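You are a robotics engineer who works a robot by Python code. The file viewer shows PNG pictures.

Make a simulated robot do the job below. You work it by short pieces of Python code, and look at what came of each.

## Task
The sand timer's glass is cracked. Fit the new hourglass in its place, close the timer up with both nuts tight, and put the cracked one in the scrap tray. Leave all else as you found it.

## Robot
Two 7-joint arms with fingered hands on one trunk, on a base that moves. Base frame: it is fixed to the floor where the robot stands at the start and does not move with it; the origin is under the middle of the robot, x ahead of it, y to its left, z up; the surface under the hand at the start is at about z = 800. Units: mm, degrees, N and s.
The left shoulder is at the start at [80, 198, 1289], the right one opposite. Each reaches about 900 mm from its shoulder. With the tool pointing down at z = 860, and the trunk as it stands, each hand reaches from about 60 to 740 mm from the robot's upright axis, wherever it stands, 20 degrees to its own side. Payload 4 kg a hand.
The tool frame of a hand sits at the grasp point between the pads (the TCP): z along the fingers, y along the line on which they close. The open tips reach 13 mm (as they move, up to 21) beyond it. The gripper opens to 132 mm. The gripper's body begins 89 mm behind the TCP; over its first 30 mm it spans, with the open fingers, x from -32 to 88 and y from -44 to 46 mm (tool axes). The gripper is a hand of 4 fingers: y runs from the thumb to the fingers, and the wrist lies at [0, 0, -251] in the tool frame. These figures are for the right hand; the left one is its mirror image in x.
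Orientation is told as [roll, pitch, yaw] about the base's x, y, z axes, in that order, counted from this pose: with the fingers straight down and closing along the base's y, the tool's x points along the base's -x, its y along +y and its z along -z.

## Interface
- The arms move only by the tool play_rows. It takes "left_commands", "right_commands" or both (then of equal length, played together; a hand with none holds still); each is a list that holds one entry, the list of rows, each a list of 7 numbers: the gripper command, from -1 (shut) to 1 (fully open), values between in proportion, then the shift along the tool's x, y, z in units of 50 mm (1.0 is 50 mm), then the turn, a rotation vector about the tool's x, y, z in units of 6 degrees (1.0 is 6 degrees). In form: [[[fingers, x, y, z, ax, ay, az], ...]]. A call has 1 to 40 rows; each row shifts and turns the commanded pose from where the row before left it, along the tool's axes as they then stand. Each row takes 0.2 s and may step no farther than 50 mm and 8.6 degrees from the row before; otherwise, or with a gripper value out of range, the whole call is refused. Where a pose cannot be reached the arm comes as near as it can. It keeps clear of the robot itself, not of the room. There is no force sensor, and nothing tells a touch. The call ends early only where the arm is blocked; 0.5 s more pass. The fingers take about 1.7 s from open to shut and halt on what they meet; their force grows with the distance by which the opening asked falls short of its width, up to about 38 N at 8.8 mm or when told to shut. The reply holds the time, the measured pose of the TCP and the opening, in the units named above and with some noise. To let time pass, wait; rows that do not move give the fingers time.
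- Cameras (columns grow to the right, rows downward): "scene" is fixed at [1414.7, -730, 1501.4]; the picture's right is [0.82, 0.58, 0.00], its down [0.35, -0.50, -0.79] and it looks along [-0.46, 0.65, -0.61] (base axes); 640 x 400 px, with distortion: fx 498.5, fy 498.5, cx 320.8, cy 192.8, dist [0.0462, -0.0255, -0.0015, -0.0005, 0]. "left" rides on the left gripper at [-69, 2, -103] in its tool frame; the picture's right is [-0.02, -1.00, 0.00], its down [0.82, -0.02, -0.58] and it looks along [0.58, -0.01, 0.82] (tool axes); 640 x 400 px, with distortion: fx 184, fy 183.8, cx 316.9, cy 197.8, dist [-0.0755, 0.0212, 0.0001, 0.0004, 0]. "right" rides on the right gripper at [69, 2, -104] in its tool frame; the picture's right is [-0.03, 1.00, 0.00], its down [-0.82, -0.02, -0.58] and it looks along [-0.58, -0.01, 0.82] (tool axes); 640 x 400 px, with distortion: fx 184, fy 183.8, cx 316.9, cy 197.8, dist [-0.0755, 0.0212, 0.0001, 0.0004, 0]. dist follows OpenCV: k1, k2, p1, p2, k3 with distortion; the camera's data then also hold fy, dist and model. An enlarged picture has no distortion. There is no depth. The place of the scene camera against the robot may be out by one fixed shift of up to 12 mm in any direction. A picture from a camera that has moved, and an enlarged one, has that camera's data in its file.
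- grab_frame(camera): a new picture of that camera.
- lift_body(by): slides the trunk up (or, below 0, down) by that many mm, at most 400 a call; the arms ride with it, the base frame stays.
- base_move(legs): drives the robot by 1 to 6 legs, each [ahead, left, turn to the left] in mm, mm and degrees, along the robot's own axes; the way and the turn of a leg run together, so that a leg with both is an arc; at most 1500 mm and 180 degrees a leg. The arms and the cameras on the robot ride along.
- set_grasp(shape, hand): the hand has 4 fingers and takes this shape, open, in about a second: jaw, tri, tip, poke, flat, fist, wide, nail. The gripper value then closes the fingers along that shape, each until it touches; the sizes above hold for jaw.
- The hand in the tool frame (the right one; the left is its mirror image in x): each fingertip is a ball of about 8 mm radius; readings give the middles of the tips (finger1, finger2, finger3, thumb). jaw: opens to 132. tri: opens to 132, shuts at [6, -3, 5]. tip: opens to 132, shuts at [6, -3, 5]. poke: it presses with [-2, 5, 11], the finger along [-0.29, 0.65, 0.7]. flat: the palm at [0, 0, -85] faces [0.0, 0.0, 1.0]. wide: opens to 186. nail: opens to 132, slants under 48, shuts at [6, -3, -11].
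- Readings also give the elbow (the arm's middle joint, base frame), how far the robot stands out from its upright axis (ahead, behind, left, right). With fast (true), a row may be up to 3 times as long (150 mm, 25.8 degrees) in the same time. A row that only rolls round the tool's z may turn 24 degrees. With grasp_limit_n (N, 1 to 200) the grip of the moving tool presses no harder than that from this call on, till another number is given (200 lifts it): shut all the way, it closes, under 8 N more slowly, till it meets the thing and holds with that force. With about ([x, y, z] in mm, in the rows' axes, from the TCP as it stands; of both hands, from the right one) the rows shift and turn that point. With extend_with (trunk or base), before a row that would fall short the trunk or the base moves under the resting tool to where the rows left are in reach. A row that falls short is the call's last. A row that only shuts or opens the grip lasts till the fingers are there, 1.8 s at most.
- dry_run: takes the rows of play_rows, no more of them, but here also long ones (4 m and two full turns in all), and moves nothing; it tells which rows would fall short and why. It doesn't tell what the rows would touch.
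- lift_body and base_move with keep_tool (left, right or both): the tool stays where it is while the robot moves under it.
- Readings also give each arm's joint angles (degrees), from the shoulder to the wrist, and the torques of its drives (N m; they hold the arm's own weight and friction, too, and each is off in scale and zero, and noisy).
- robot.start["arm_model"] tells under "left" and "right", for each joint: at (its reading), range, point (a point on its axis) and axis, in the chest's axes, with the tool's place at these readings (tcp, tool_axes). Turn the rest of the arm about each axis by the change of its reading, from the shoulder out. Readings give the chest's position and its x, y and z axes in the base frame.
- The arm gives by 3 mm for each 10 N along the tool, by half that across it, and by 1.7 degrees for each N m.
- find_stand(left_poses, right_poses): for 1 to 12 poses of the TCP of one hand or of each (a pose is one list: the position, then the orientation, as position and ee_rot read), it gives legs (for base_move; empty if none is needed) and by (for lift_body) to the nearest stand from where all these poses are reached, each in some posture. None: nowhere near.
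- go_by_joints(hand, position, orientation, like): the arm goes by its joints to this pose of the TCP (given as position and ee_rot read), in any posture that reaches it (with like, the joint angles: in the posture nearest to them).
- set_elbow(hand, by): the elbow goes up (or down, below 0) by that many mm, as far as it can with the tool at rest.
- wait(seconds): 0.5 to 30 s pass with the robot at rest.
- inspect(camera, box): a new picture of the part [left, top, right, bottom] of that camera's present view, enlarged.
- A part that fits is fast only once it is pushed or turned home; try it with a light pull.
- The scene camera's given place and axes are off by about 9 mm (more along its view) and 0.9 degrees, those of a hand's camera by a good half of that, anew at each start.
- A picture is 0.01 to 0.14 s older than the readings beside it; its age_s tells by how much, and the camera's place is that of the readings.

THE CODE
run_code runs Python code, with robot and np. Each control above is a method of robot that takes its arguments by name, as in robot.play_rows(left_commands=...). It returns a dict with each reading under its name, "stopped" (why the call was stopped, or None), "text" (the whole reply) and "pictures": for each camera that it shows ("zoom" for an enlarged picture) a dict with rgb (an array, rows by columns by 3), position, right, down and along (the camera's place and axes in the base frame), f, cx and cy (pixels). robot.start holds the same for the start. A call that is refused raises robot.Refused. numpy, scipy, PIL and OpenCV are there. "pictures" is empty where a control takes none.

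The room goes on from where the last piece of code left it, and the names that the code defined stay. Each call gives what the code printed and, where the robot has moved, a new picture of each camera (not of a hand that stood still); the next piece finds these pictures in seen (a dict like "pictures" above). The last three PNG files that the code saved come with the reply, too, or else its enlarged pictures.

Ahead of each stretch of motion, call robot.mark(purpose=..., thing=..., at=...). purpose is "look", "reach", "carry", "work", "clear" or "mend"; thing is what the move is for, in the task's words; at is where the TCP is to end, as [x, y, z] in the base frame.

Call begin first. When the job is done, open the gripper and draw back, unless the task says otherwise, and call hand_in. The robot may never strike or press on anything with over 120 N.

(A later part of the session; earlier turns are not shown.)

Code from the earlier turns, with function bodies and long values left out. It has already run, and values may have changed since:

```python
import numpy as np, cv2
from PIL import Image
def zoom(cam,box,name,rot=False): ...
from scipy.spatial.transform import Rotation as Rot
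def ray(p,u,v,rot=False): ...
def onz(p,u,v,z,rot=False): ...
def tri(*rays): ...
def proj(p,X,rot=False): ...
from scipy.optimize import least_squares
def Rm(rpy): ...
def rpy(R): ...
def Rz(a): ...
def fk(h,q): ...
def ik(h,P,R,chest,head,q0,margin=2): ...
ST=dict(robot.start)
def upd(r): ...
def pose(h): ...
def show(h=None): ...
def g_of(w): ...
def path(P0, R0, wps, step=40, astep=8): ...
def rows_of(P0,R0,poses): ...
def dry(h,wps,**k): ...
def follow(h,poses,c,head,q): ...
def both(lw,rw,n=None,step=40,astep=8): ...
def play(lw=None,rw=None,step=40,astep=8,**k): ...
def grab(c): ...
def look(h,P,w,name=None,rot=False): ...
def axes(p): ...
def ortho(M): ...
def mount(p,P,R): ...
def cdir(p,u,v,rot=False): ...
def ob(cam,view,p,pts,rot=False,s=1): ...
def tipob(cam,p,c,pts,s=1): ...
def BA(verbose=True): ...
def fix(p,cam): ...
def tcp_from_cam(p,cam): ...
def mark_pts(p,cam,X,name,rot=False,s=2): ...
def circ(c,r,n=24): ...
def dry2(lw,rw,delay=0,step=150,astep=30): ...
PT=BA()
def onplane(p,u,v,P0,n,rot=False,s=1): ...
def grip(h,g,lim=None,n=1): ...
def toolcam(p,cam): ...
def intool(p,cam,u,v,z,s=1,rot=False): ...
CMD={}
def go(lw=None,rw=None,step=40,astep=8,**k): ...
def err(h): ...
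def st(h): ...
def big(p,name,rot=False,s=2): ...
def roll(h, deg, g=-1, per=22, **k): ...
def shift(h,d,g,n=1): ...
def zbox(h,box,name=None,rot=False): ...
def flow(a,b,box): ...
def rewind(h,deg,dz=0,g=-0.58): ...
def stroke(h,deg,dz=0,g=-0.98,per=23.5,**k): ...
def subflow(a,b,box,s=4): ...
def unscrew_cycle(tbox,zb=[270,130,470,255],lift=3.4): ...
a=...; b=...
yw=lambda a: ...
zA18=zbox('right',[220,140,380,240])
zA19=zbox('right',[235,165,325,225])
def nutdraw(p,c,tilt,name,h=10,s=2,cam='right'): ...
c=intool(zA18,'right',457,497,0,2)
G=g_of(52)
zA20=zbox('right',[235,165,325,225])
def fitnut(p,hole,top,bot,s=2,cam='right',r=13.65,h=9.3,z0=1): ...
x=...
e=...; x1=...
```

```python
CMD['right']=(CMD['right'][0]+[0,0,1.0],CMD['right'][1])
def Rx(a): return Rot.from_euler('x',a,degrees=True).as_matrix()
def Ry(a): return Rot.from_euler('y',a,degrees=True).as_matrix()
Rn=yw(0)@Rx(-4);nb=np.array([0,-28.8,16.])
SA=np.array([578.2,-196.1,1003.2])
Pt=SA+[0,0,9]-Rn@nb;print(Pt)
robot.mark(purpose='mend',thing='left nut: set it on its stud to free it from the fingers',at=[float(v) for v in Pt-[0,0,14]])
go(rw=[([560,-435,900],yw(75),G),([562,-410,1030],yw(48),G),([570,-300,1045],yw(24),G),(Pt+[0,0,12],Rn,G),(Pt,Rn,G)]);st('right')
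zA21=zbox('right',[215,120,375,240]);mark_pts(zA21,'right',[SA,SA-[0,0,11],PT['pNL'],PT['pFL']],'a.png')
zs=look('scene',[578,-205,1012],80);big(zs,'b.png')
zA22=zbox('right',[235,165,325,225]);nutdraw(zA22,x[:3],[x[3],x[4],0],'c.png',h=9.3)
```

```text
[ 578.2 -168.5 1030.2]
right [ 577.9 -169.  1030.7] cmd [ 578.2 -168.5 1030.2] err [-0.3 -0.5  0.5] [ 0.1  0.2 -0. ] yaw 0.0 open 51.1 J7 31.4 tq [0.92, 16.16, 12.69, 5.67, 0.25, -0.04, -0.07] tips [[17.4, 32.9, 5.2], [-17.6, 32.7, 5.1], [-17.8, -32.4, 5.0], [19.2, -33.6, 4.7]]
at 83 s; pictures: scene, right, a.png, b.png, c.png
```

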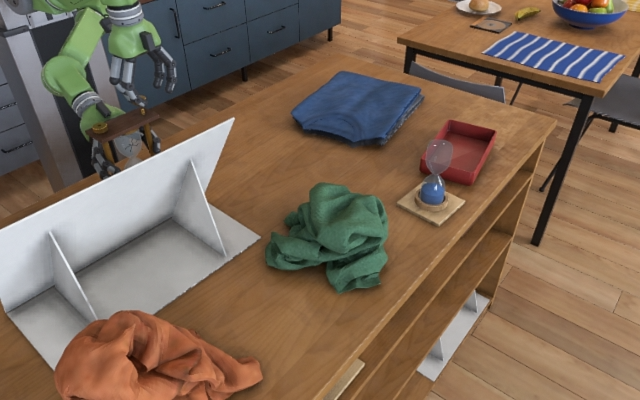

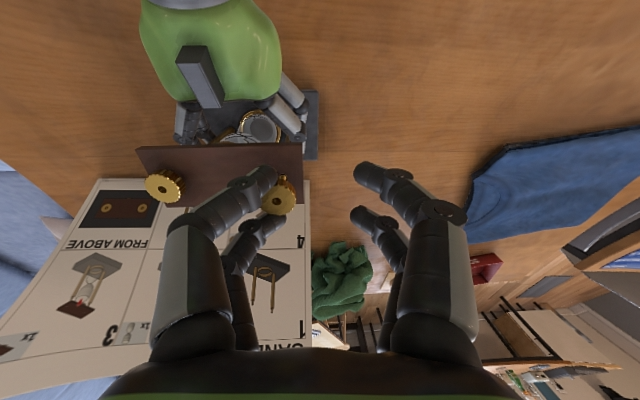

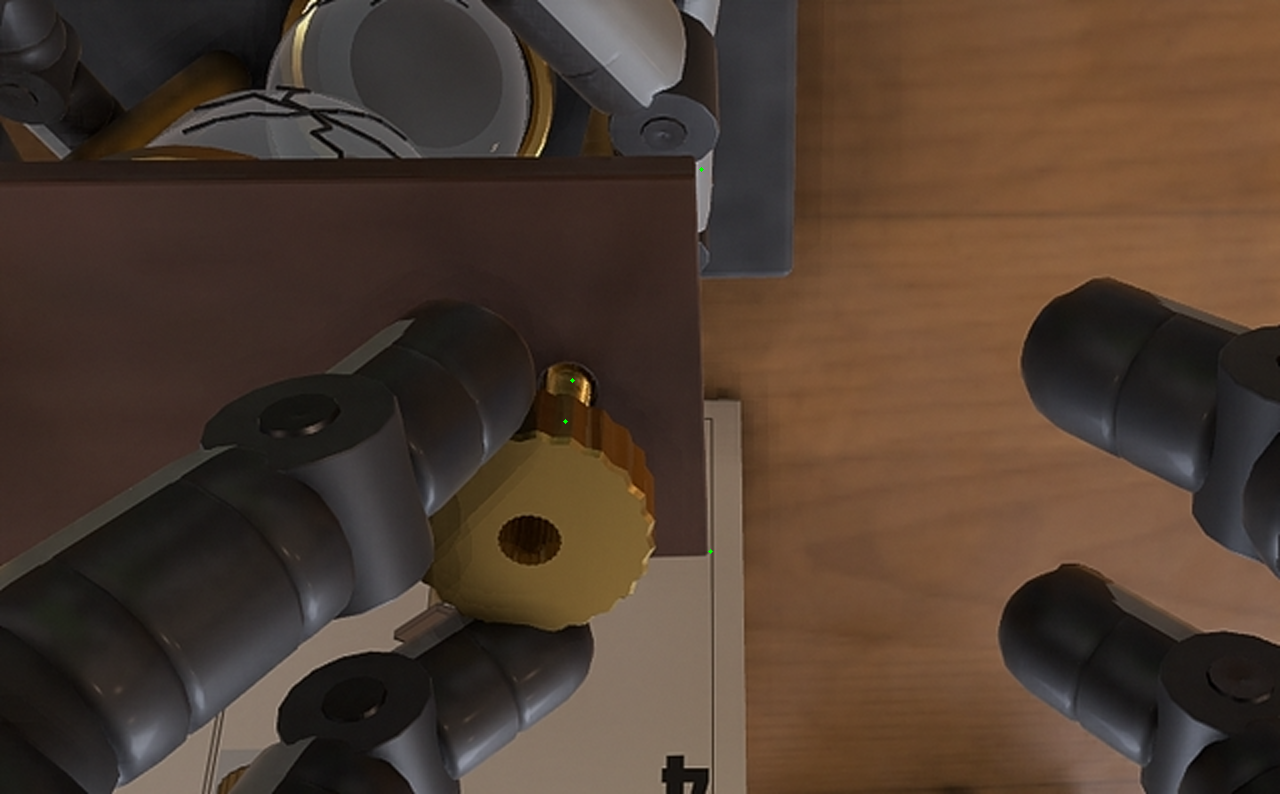

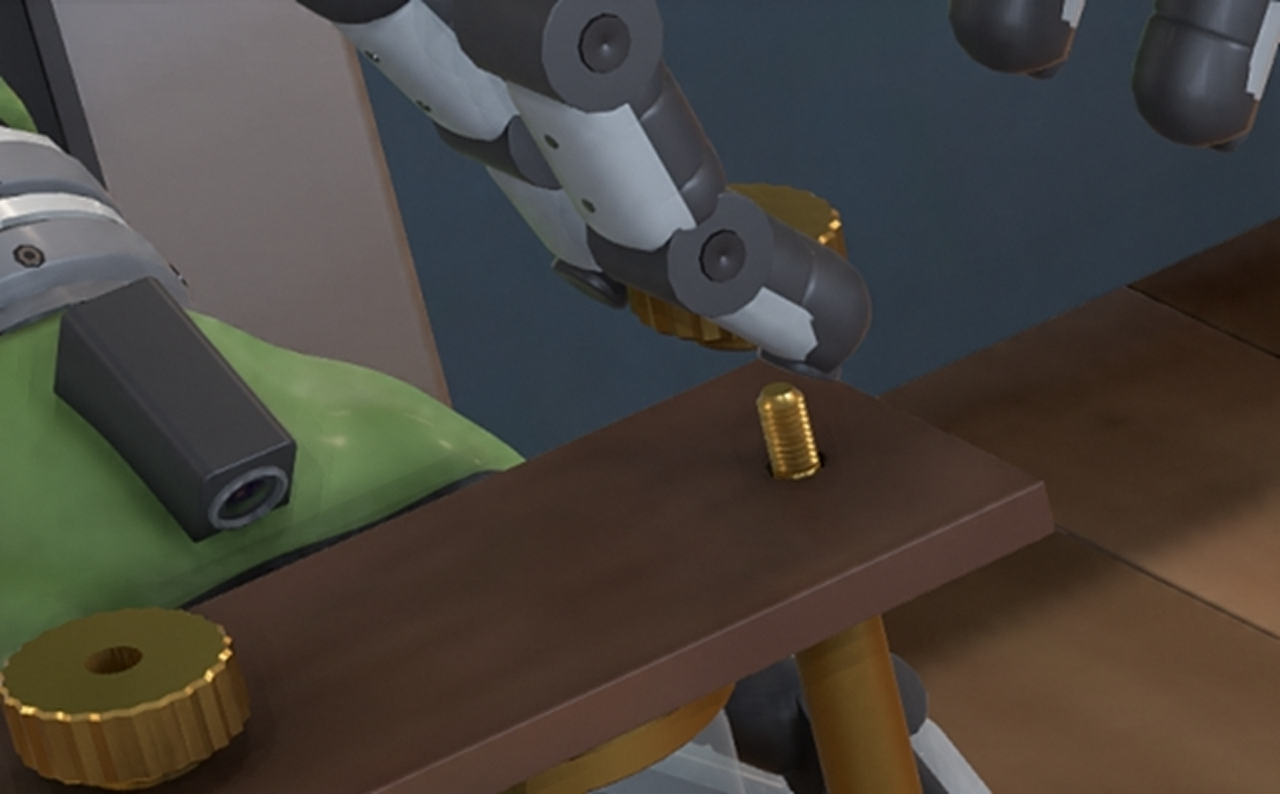

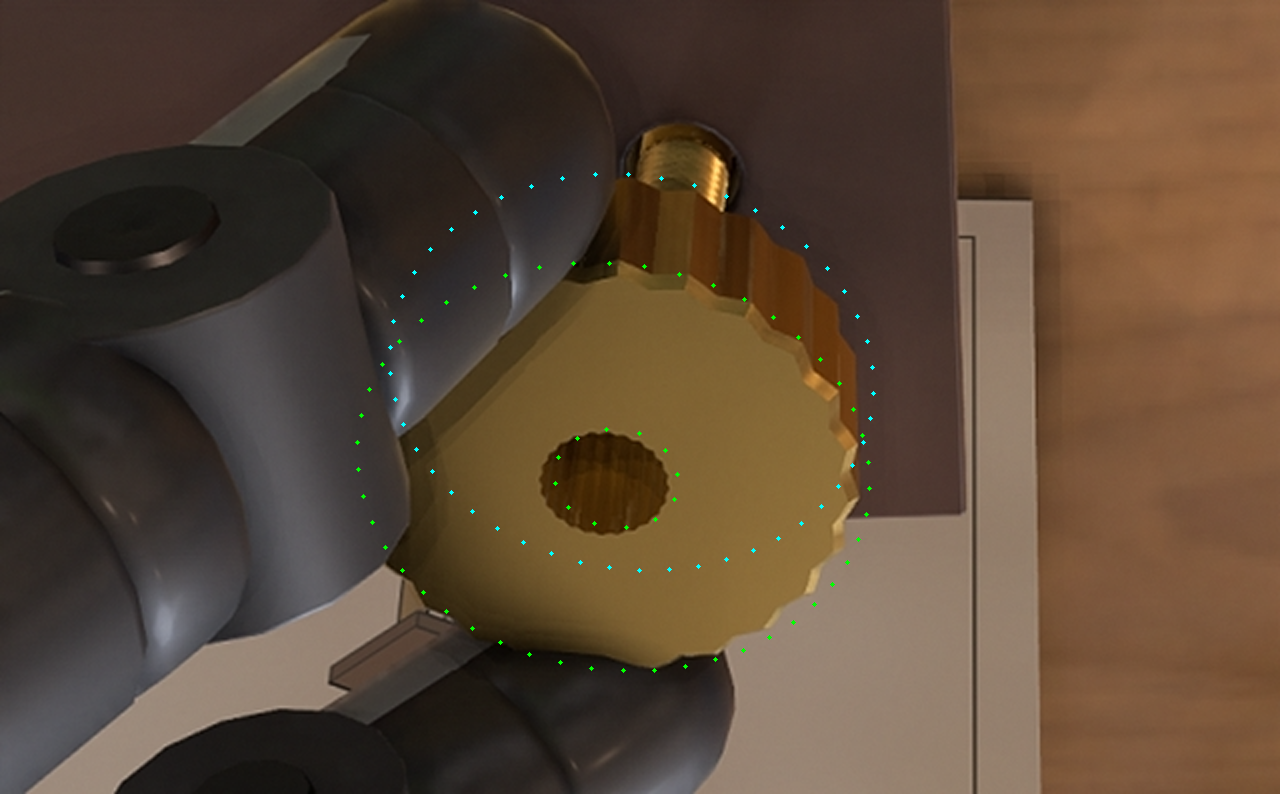

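```python
def cmdcam(p,cam,PR=None):
    t=toolcam(p,cam);P,R=PR if PR is not None else CMD[cam];q=dict(p);q['position']=P+R@t['position']
    for k in('right','down','along'):q[k]=R@t[k]
    return q
def s2(u,v,s=2): return (u+.5)/s-.5,(v+.5)/s-.5
x,e=fitnut(zA22,(604,483),[(620,262),(754,306),(857,445),(858,495),(844,547),(769,629),(654,668),(416,603)],[(623,178),(690,192),(754,215),(804,252),(840,301),(857,357)]);print(x,e)
P,R=CMD['right'];n=Rot.from_rotvec(np.radians([x[3],x[4],0])).as_matrix()[:,2]
nbot=P+R@(x[:3]+14*n);print('nut bottom',nbot,R@n)
sb=onz(cmdcam(zA22,'right'),*s2(682,176),992.2);print('stud',sb)
print('corners',onz(cmdcam(zA21,'right'),*s2(694,177),992.2),onz(cmdcam(zA21,'right'),*s2(706,555),992.2),PT['pNL'],PT['pFL'])
```

```text
[  0.2 -28.3   1.6   6.1   0.7] 0.2626070262397775
nut bottom [ 577.9 -197.1 1012.7] [-0. -0. -1.]
stud [ 578.4 -195.5  992.2]
corners [ 550.7 -176.4  992.2] [ 607.5 -179.4  992.2] [ 550.9 -176.8  992.3] [ 608.6 -180.   991.5]
at 83 s; pictures: none, as the robot has not moved
```

```python
P,R=CMD['right'];Pq=P+[0.3,1.3,0]
go(rw=[(Pq-[0,0,7],R,G,1),(Pq-[0,0,15.5],R,G,3)]);st('right')
zs=look('scene',[578,-205,1012],80);big(zs,'b.png')
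zA23=zbox('right',[235,165,325,225]);nutdraw(zA23,x[:3],[x[3],x[4],0],'c.png',h=9.3)
```

```text
right [ 578.7 -168.8 1015.2] cmd [ 578.5 -167.2 1014.7] err [ 0.2 -1.6  0.5] [0.1 0.2 0.1] yaw 0.1 open 51.1 J7 33.1 tq [0.1, 15.8, 13.17, 5.63, 0.17, 0.18, -0.1] tips [[17.4, 32.9, 5.2], [-17.6, 32.7, 5.1], [-17.9, -33.7, 4.7], [18.6, -33.9, 4.8]]
at 84 s; pictures: scene, right, b.png, c.png
```

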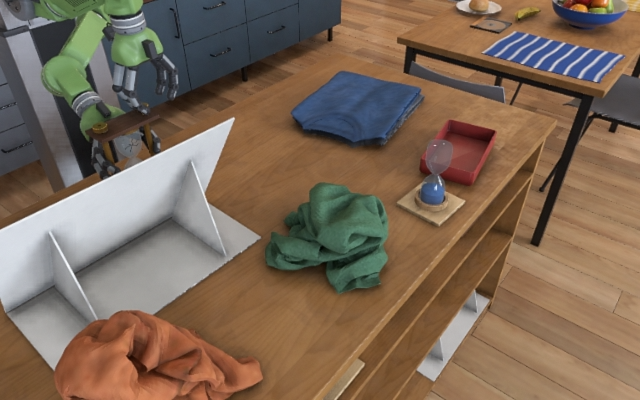

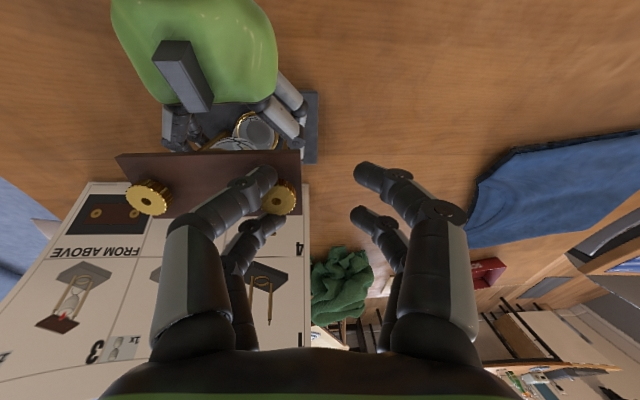

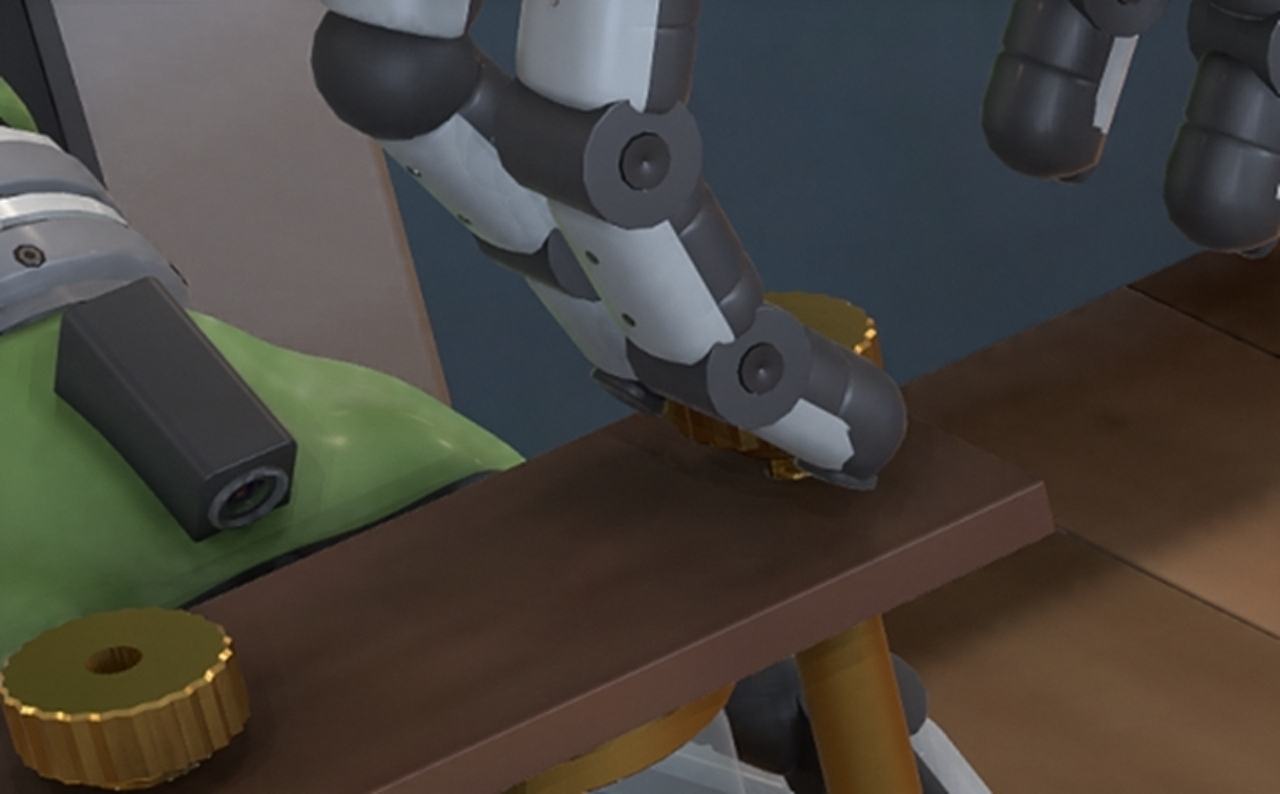

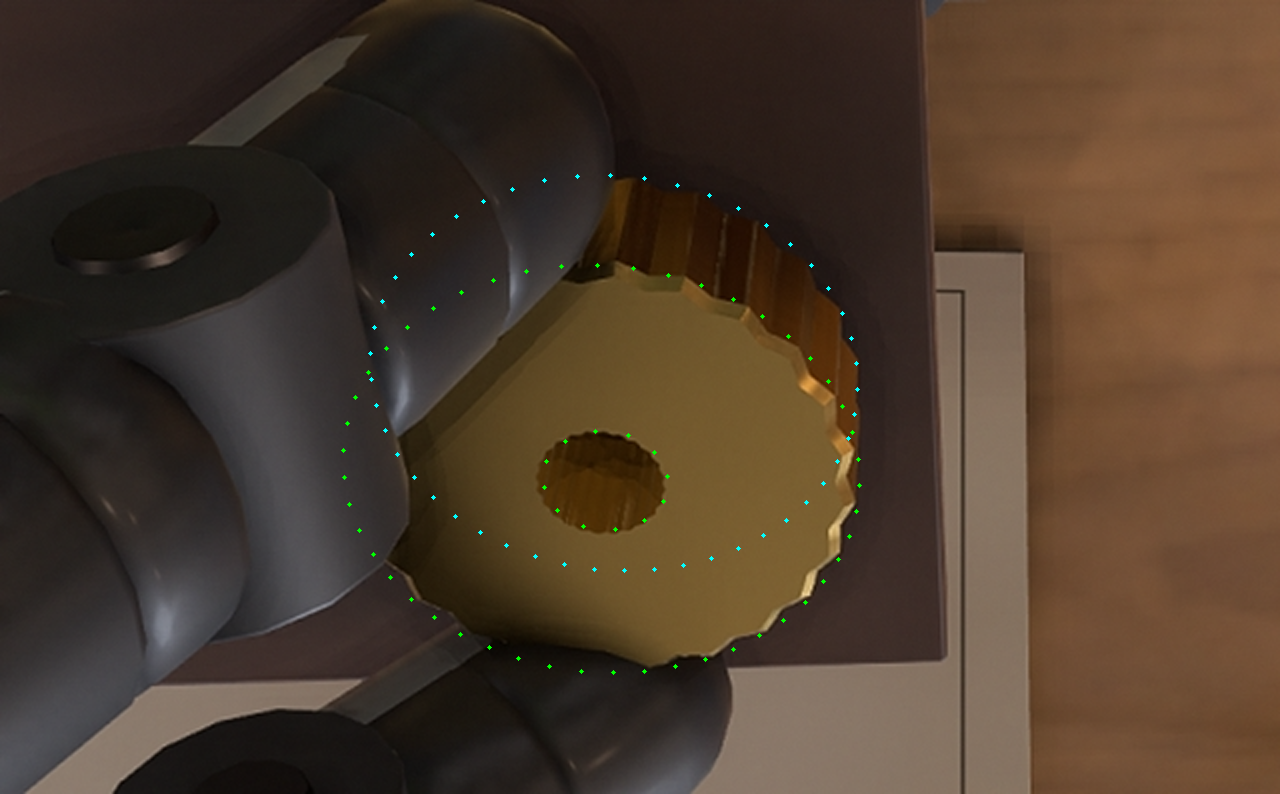

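```python
P,R=CMD['right']
go(rw=[(P+[0,0,-1.8],R,G,1),(P+[0,-12,-1.8],R,G,3),([580,-194,1012],yw(0),G,2),([596.4,-196,1011.5],yw(0),G,2)]);st('right');st('left')
zs=look('scene',[578,-205,1012],80);big(zs,'b.png')
zA24=zbox('right',[265,140,375,215]);nutdraw(zA24,[18,0,1],[0,0,0],'c.png',h=9.3)
```

```text
right [ 596.3 -194.7 1010.6] cmd [ 596.4 -196.  1011.5] err [-0.1  1.3 -0.9] [0.4 0.3 0.2] yaw 0.2 open 52.2 J7 33.0 tq [0.82, 15.36, 13.03, 5.71, 0.15, -0.05, -0.07] tips [[17.4, 32.9, 5.2], [-17.6, 32.7, 5.1], [-18.1, -34.1, 5.0], [18.3, -33.2, 5.3]]
left [ 583.7 -240.3  897.4] cmd [ 583.  -242.8  897. ] err [0.7 2.5 0.4] [-0.3 -0.4 -0.1] yaw 177.2 open 89.8 J7 7.9 tq [0.36, 16.48, 9.87, 7.02, -0.74, -0.35, 0.29] tips [[-17.9, 61.4, 5.6], [18.2, 54.6, 5.0], [17.6, -43.4, 4.2], [-18.5, -55.3, 4.5]]
at 86 s; pictures: scene, right, b.png, c.png
```

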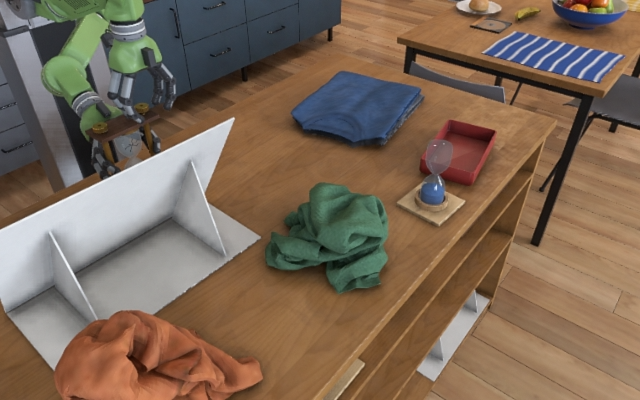

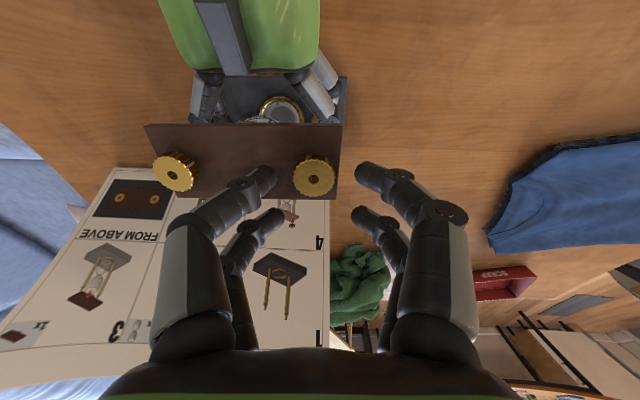

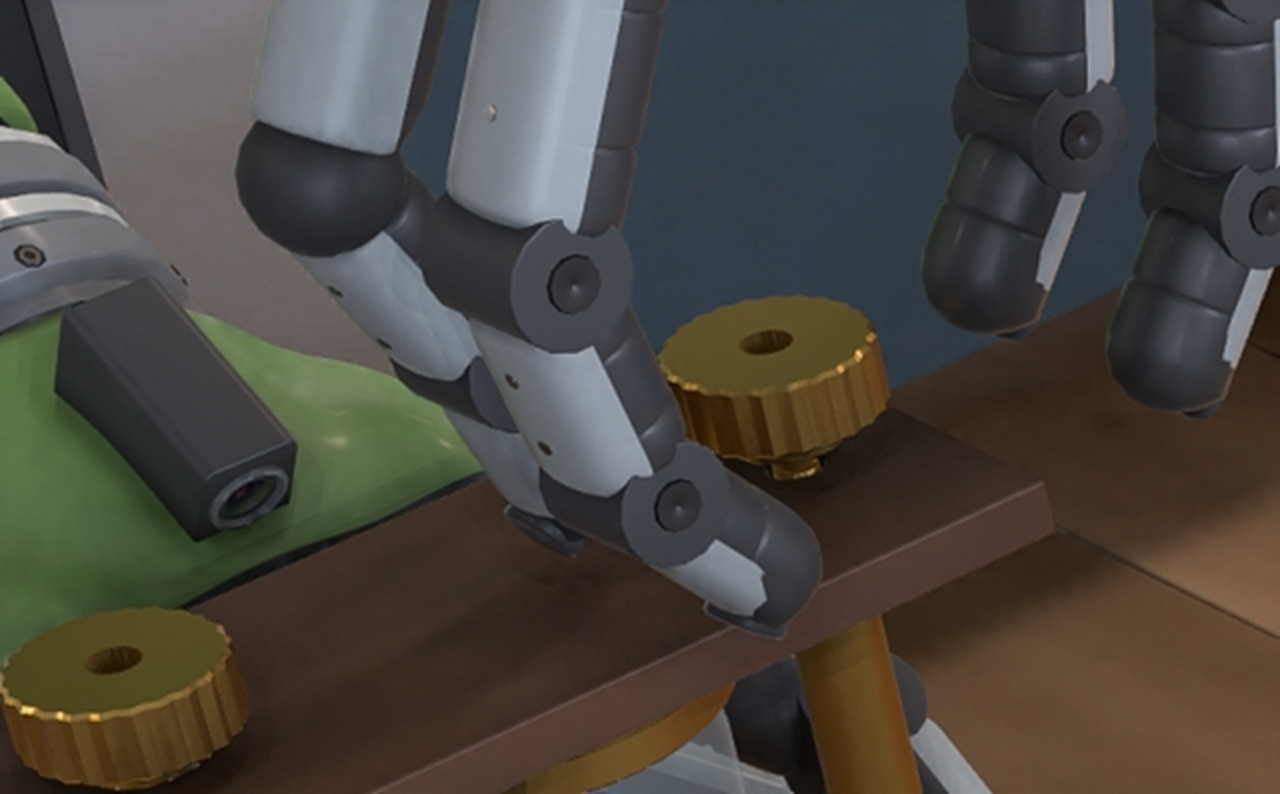

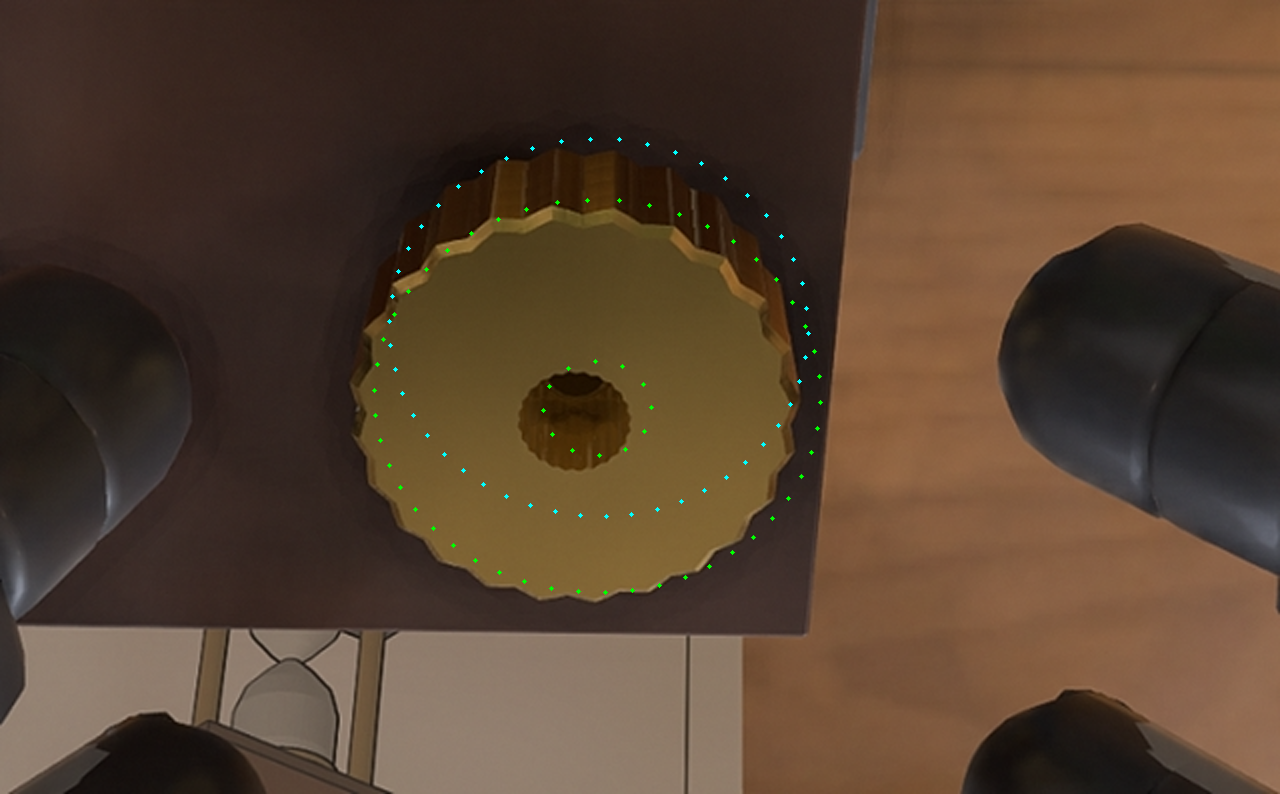

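```python
x,e=fitnut(zA24,(574,420),[(350,384),(354,437),(400,525),(540,600),(597,601),(700,571),(796,452),(801,398),(765,305),(614,208),(554,207),(392,287)],[(497,161),(556,150),(614,151),(671,168),(720,198),(443,187)]);print(x,e)
fs=fix(zs,'scene');o,d=ray(fs,*s2(765,342));print('scene z',o+d*((np.array([578.4,-196,0])-o)[:2]@d[:2])/(d[:2]@d[:2]))
P,R=CMD['right'];dt=np.array([x[0]-18,x[1],0]);print(dt)
```

```text
[17.8 -1.4  0.2 -0.7 -0.3] 0.20502486082326676
scene z [ 578.3 -196.2 1010.3]
[-0.2 -1.4  0. ]
at 86 s; pictures: none, as the robot has not moved
```

```python
go(rw=[(P+R@[-0.2,-1.4,-0.6],R,g_of(40),1)])
grip('right',-1,15);st('right')
zA25=zbox('right',[265,140,375,215]);nutdraw(zA25,[18,0,1],[0,0,0],'a.png',h=9.3)
```

```text
right [ 596.9 -196.2 1012. ] cmd [ 596.6 -197.4 1012.1] err [ 0.3  1.2 -0.1] [0.3 0.2 0.3] yaw 0.3 open 18.5 J7 32.8 tq [0.61, 16.06, 12.65, 5.39, 0.12, -0.01, -0.04] tips [[18.1, 20.8, 5.6], [-18.2, 14.2, 4.6], [-18.3, -11.8, 4.3], [18.8, -20.0, 4.8]]
at 88 s; pictures: scene, right, a.png
```

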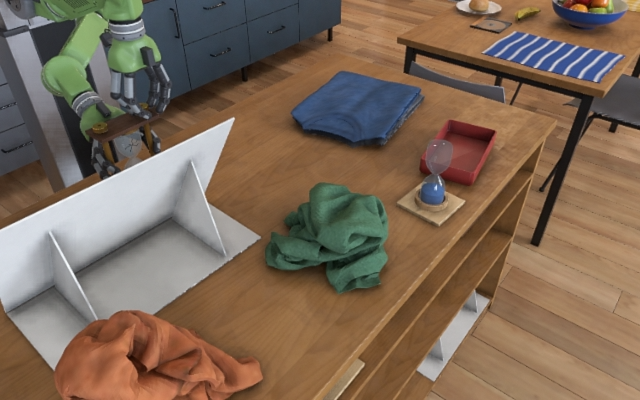

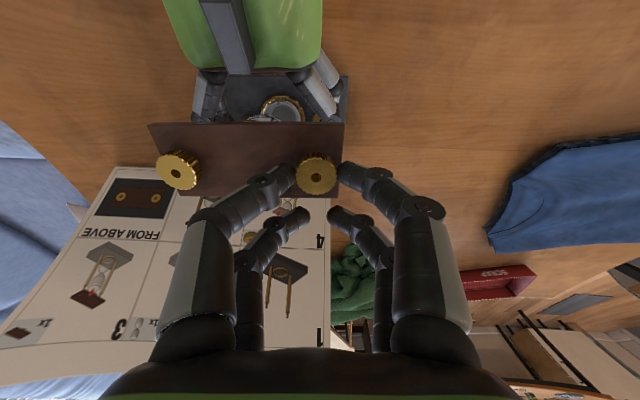

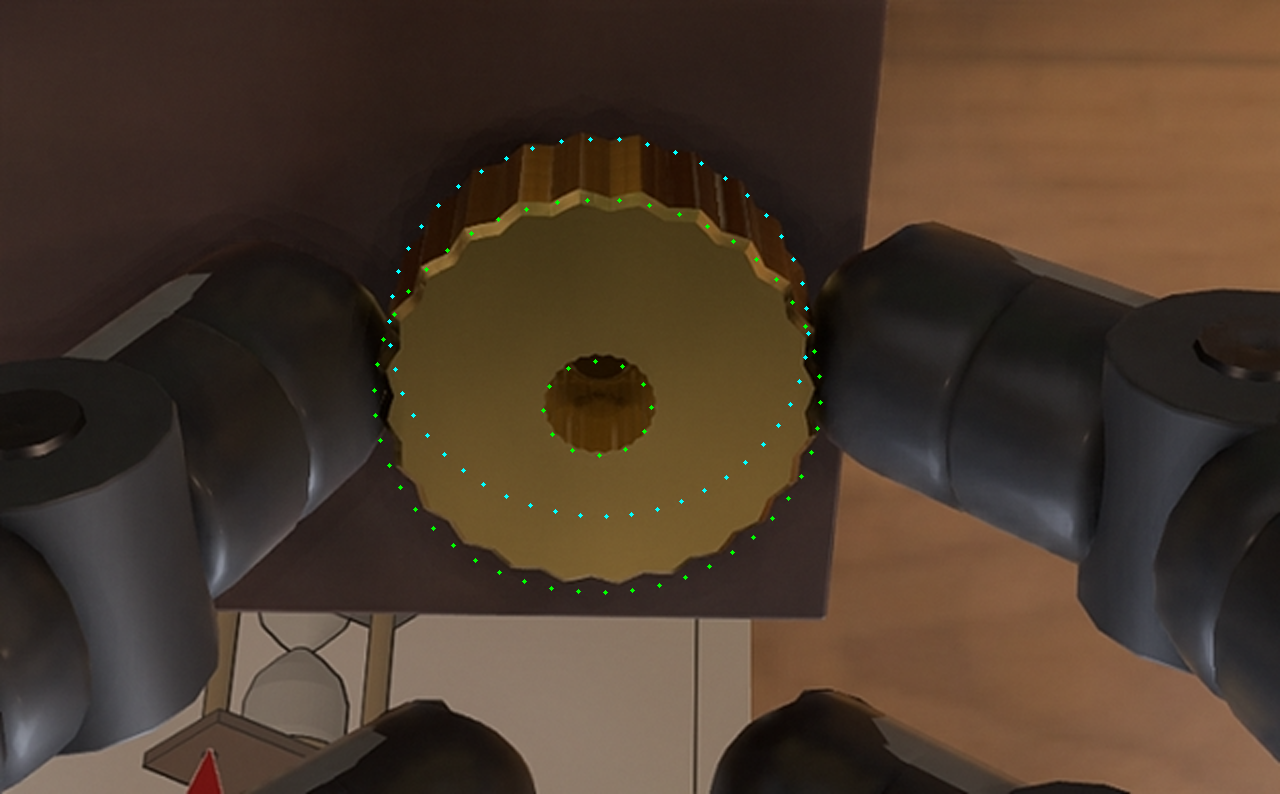

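```python
def tcp_for(pt,R,off): return np.array(pt,float)-R@np.array(off,float)
NO=[18,0,1]
robot.mark(purpose='carry',thing='left nut, to the table',at=[float(v) for v in tcp_for([565,-440,814.5],yw(-60),NO)])
P,R=CMD['right']
go(rw=[(P+[0,0,7],R,-1,1),(P+[0,0,24],R,-1,1),(tcp_for([570,-335,1040],yw(-24),NO),yw(-24),-1),(tcp_for([565,-430,995],yw(-40),NO),yw(-40),-1),(tcp_for([565,-440,860],yw(-60),NO),yw(-60),-1),(tcp_for([565,-440,824],yw(-60),NO),yw(-60),-1,2)]);st('right')
zA26=zbox('right',[265,140,375,215]);nutdraw(zA26,[18,0,1],[0,0,0],'a.png',h=9.3)
```

```text
right [ 574.  -454.9  823.6] cmd [ 574.  -455.6  825. ] err [ 0.   0.7 -1.4] [ 0.4  0.1 -0. ] yaw -60.0 open 0.0 J7 94.7 tq [0.28, 19.06, 11.47, 5.85, 0.17, -0.01, -0.02] tips [[18.4, 4.7, 3.5], [-18.5, 4.9, 5.3], [-18.1, -4.7, 4.7], [17.6, -6.7, 3.6]]
at 92 s; pictures: scene, right, a.png
```

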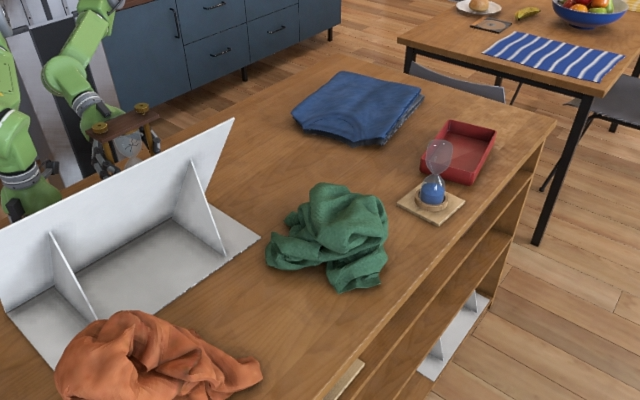

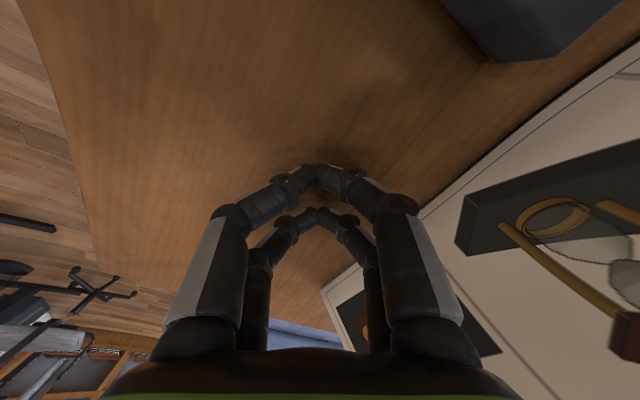

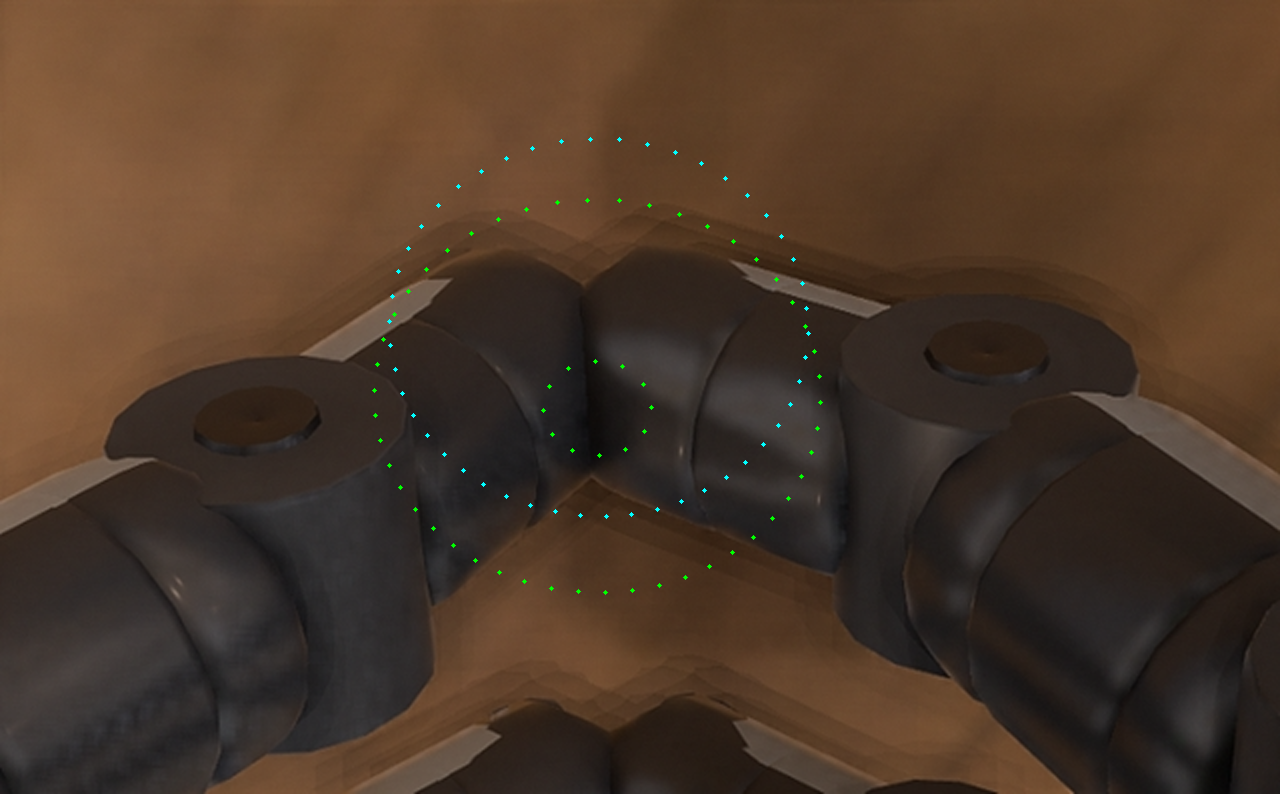

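```python
zs2=look('scene',[578,-205,1012],80);big(zs2,'b.png');print(subflow(zs,zs2,(350,145,440,225)),subflow(zs,zs2,(10,300,120,390)));st('left')
```

```text
(0.0, 0.0, 0.92) (0.25, -0.25, 0.78)
left [ 583.6 -240.3  897.3] cmd [ 583.  -242.8  897. ] err [0.6 2.5 0.3] [-0.3 -0.4  0.1] yaw 177.5 open 89.9 J7 7.7 tq [0.0, 17.05, 10.07, 7.18, -0.77, -0.16, 0.34] tips [[-17.9, 61.4, 5.6], [18.2, 54.6, 5.0], [17.6, -43.4, 4.2], [-18.5, -55.3, 4.5]]
at 92 s; pictures: b.png
```

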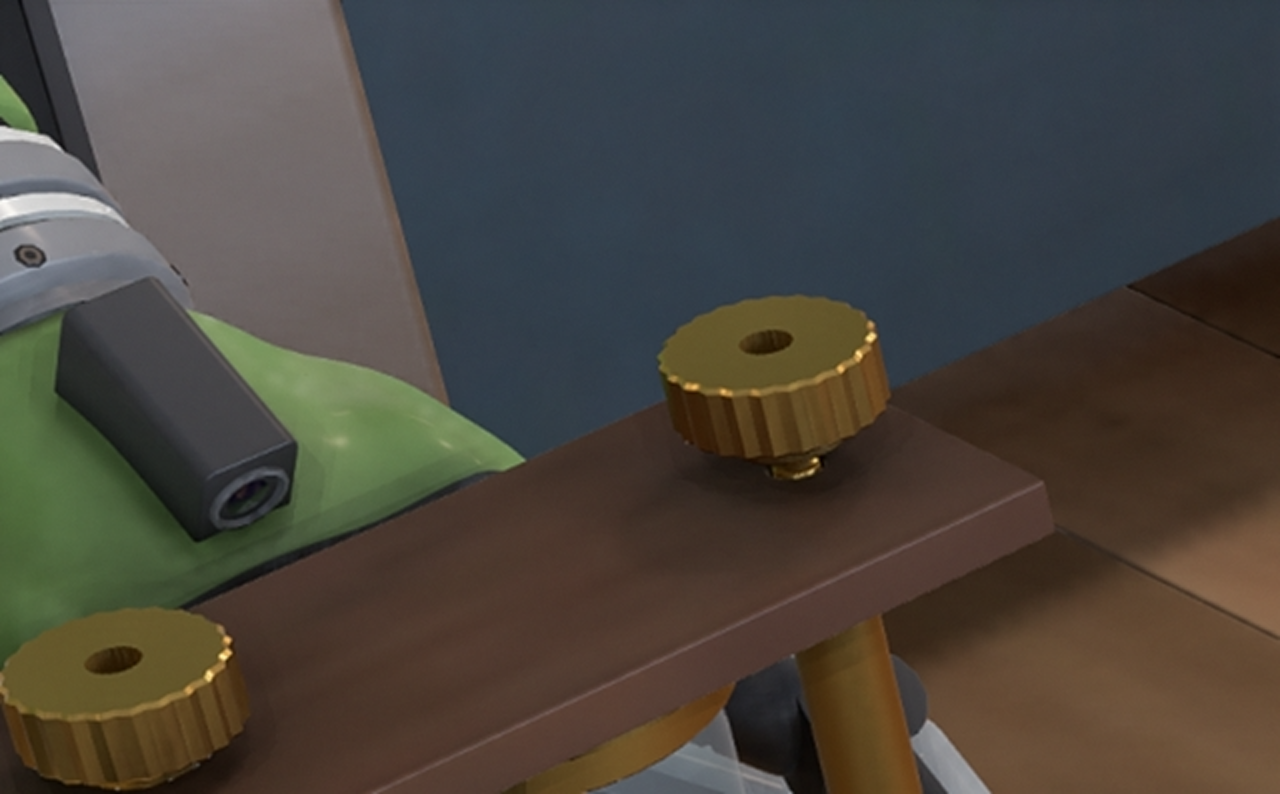

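```python
robot.mark(purpose='mend',thing='left nut, still on its stud',at=[float(v) for v in tcp_for([578.6,-197,1010.3],yw(-90),[18,0,0.2])])
NA=np.array([578.6,-196.8,1010.8]);G=g_of(42)
go(rw=[(tcp_for([565,-435,995],yw(-70),NO),yw(-70),G),(tcp_for([572,-330,1040],yw(-80),NO),yw(-80),G),(tcp_for(NA+[0,0,22],yw(-90),NO),yw(-90),G)]);st('right')
zA27=zbox('right',[265,125,375,200]);nutdraw(zA27,[18,0,23.3],[0,0,0],'a.png',h=9.3)
P,R=CMD['right']
try:
    print(robot.dry_run(right_commands=[[[G,0,0,0,0,0,-23.5/6]]*4],about=[18,0,0])['text'])
except Exception as ex: print('ex',ex)
```

```text
right [ 578.6 -213.5 1031.2] cmd [ 578.6 -214.8 1033.8] err [ 0.   1.3 -2.6] [-0.3  0.1  0.2] yaw -89.8 open 41.7 J7 112.9 tq [0.22, 15.53, 12.95, 5.55, 0.07, 0.1, -0.16] tips [[18.6, 28.9, 5.0], [-17.1, 28.9, 4.9], [-18.1, -28.7, 5.4], [17.9, -29.1, 5.5]]
every row is in reach
right fingertips at the last pose, as now bent (base frame): [[576.0, -168.0, 1029.0], [612.0, -165.0, 1028.0], [616.0, -222.0, 1028.0], [580.0, -225.0, 1028.0]]
at 94 s; pictures: scene, right, a.png
```

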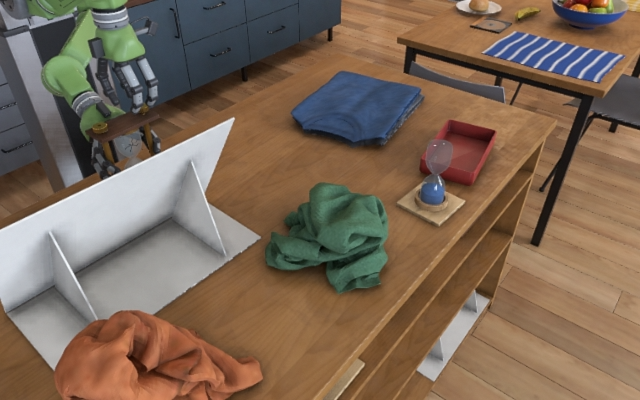

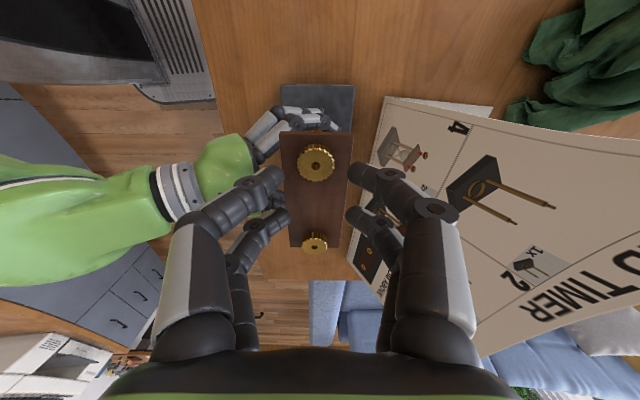

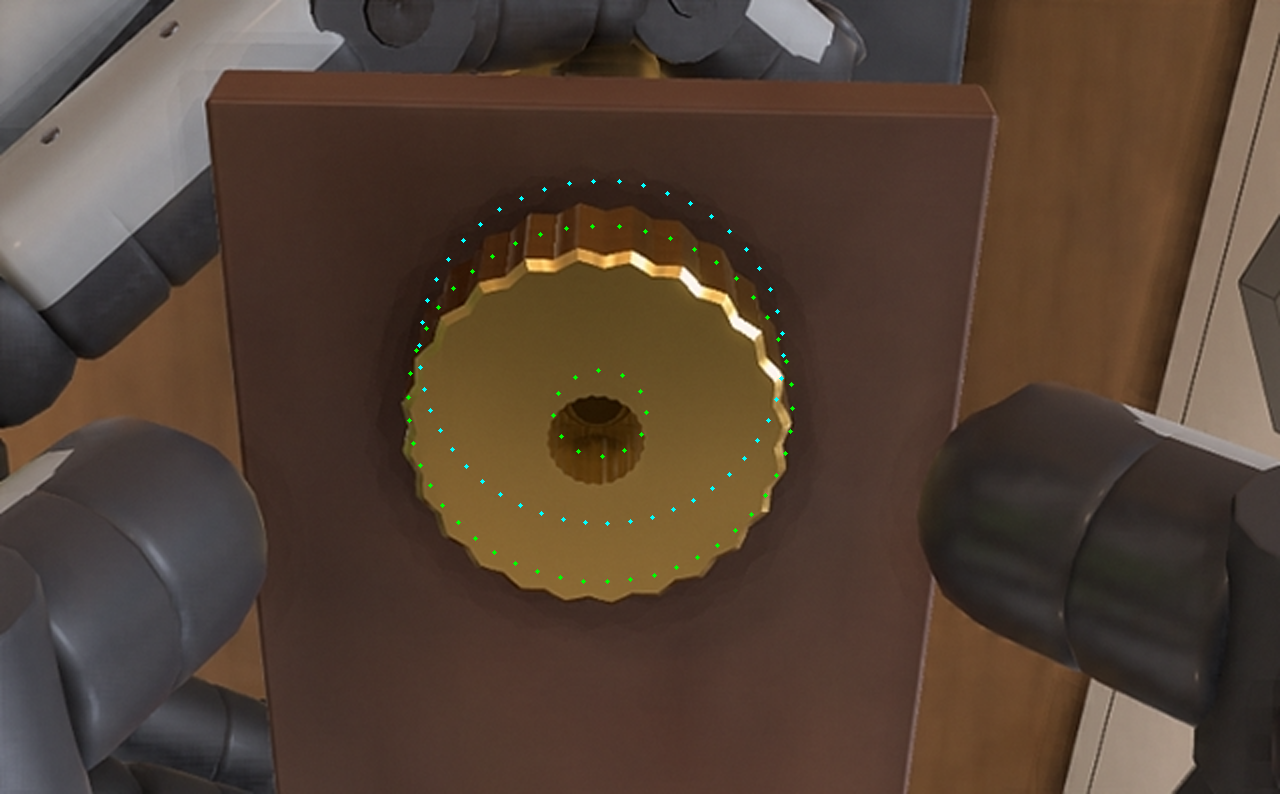

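```python
x,e=fitnut(zA27,(596,439),[(401,403),(403,452),(473,566),(566,599),(614,602),(704,576),(769,512),(792,420),(735,315),(633,251),(578,249),(442,318)],[(529,214),(580,204),(633,207),(682,221),(722,249),(486,237)]);print(x,e)
P,R=CMD['right'];print(P+R@x[:3], tcp_from_cam(zA27,'right')[0])
CMD['right']=(P+[0,1.0,-2.0],R);P,R=CMD['right']
NA=P+R@x[:3];print(NA)
```

```text
[16.9 -0.4 21.6 -1.2  0.9] 0.3818439194927823
[ 578.2 -197.9 1012.2] [ 579.3 -212.2 1031.9]
[ 578.2 -196.9 1010.2]
at 94 s; pictures: none, as the robot has not moved
```

```python
def roll_about(deg,g=-1,per=23.5,pre=[],post=[],**k):
    n=int(np.ceil(abs(deg)/per));rows=pre+[[g,0,0,0,0,0,-deg/n/6]]*n+post
    r=robot.play_rows(right_commands=[rows],about=[18,0,0],**k);upd(r)
    P,R=CMD['right'];c=P+R@[18,0,0]
    for w in rows: c=c+R@(np.array(w[1:4])*50);R=R@Rot.from_rotvec(np.radians(np.array(w[4:7])*6)).as_matrix()
    CMD['right']=(c-R@[18,0,0],R)
    if r['stopped']:print('STOPPED',r['text'])
    return r
go(rw=[(tcp_for(NA,yw(-90),[18,0,0.5]),yw(-90),g_of(38),2)])
robot.mark(purpose='work',thing='unscrew the left nut',at=[float(v) for v in tcp_for(NA,yw(90),[18,0,0.5])])
roll_about(180,pre=[[-1,0,0,0,0,0,0]],grasp_limit_n=15);st('right')
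a=zbox('right',[265,140,375,215]);t0=np.array(ST['right_joint torques']);s0=look('scene',[578,-205,1012],80)
shift('right',[0,0,3],-1);st('right')
b=zbox('right',[265,140,375,215]);nutdraw(b,[18,0,0.5],[0,0,0],'a.png',h=9.3);big(a,'c.png')
s1=look('scene',[578,-205,1012],80);big(s1,'b.png');print(np.array(ST['right_joint torques'])-t0)
```

```text
Traceback (most recent call last):
  File "code58", line 12, in <module>
    roll_about(180,pre=[[-1,0,0,0,0,0,0]],grasp_limit_n=15);st('right')
    ~~~~~~~~~~^^^^^^^^^^^^^^^^^^^^^^^^^^^^^^^^^^^^^^^^^^^^^
  File "code58", line 4, in roll_about
    r=robot.play_rows(right_commands=[rows],about=[18,0,0],**k);upd(r)
Refused: row 2 steps farther than a row can; nothing moved
at 95 s; pictures: scene, right
```

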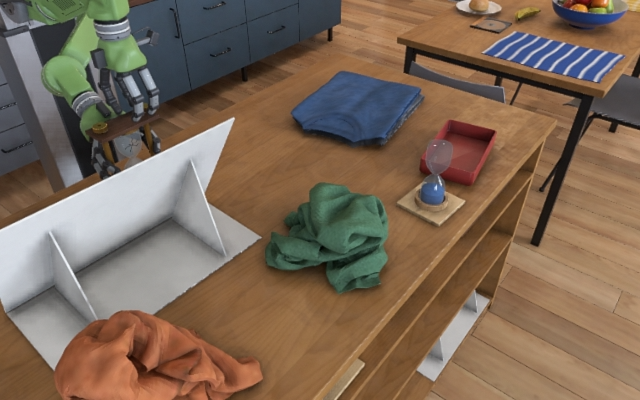

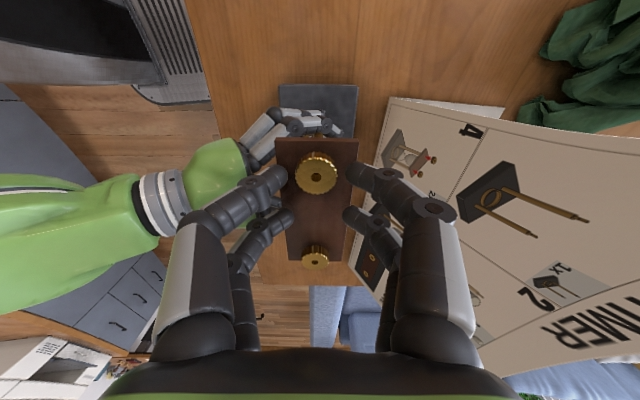

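```python
roll_about(119,per=8.5,pre=[[-1,0,0,0,0,0,0]],grasp_limit_n=15);st('right')
a=zbox('right',[265,140,375,215]);t0=np.array(ST['right_joint torques']);s0=look('scene',[578,-205,1012],80)
shift('right',[0,0,3],-1);st('right')
b=zbox('right',[265,140,375,215]);nutdraw(b,[18,0,0.5],[0,0,0],'a.png',h=9.3);big(a,'c.png')
s1=look('scene',[578,-205,1012],80);big(s1,'b.png');print(np.array(ST['right_joint torques'])-t0)
```

```text
right [ 591.2 -190.4 1012.7] cmd [ 594.  -188.1 1010.7] err [-2.8 -2.3  2. ] [ 0.   0.4 -0. ] yaw 29.0 open 13.3 J7 12.2 tq [-2.48, 17.89, 14.64, 6.76, 1.1, -0.43, -0.22] tips [[18.0, 16.7, 4.0], [-17.9, 6.1, 3.6], [-18.2, -4.2, 4.6], [20.1, -17.0, 4.6]]
right [ 591.6 -189.6 1013.3] cmd [ 594.  -188.1 1013.7] err [-2.4 -1.5 -0.4] [-0.1  0.2  0.1] yaw 29.1 open 13.3 J7 11.9 tq [-2.96, 19.35, 16.09, 8.11, 1.63, 0.03, -0.14] tips [[18.0, 16.7, 4.0], [-17.9, 6.1, 3.6], [-18.2, -4.2, 4.6], [19.1, -17.0, 5.5]]
[-0.5  1.5  1.4  1.3  0.5  0.5  0.1]
at 100 s; pictures: scene, right, a.png, c.png, b.png
```

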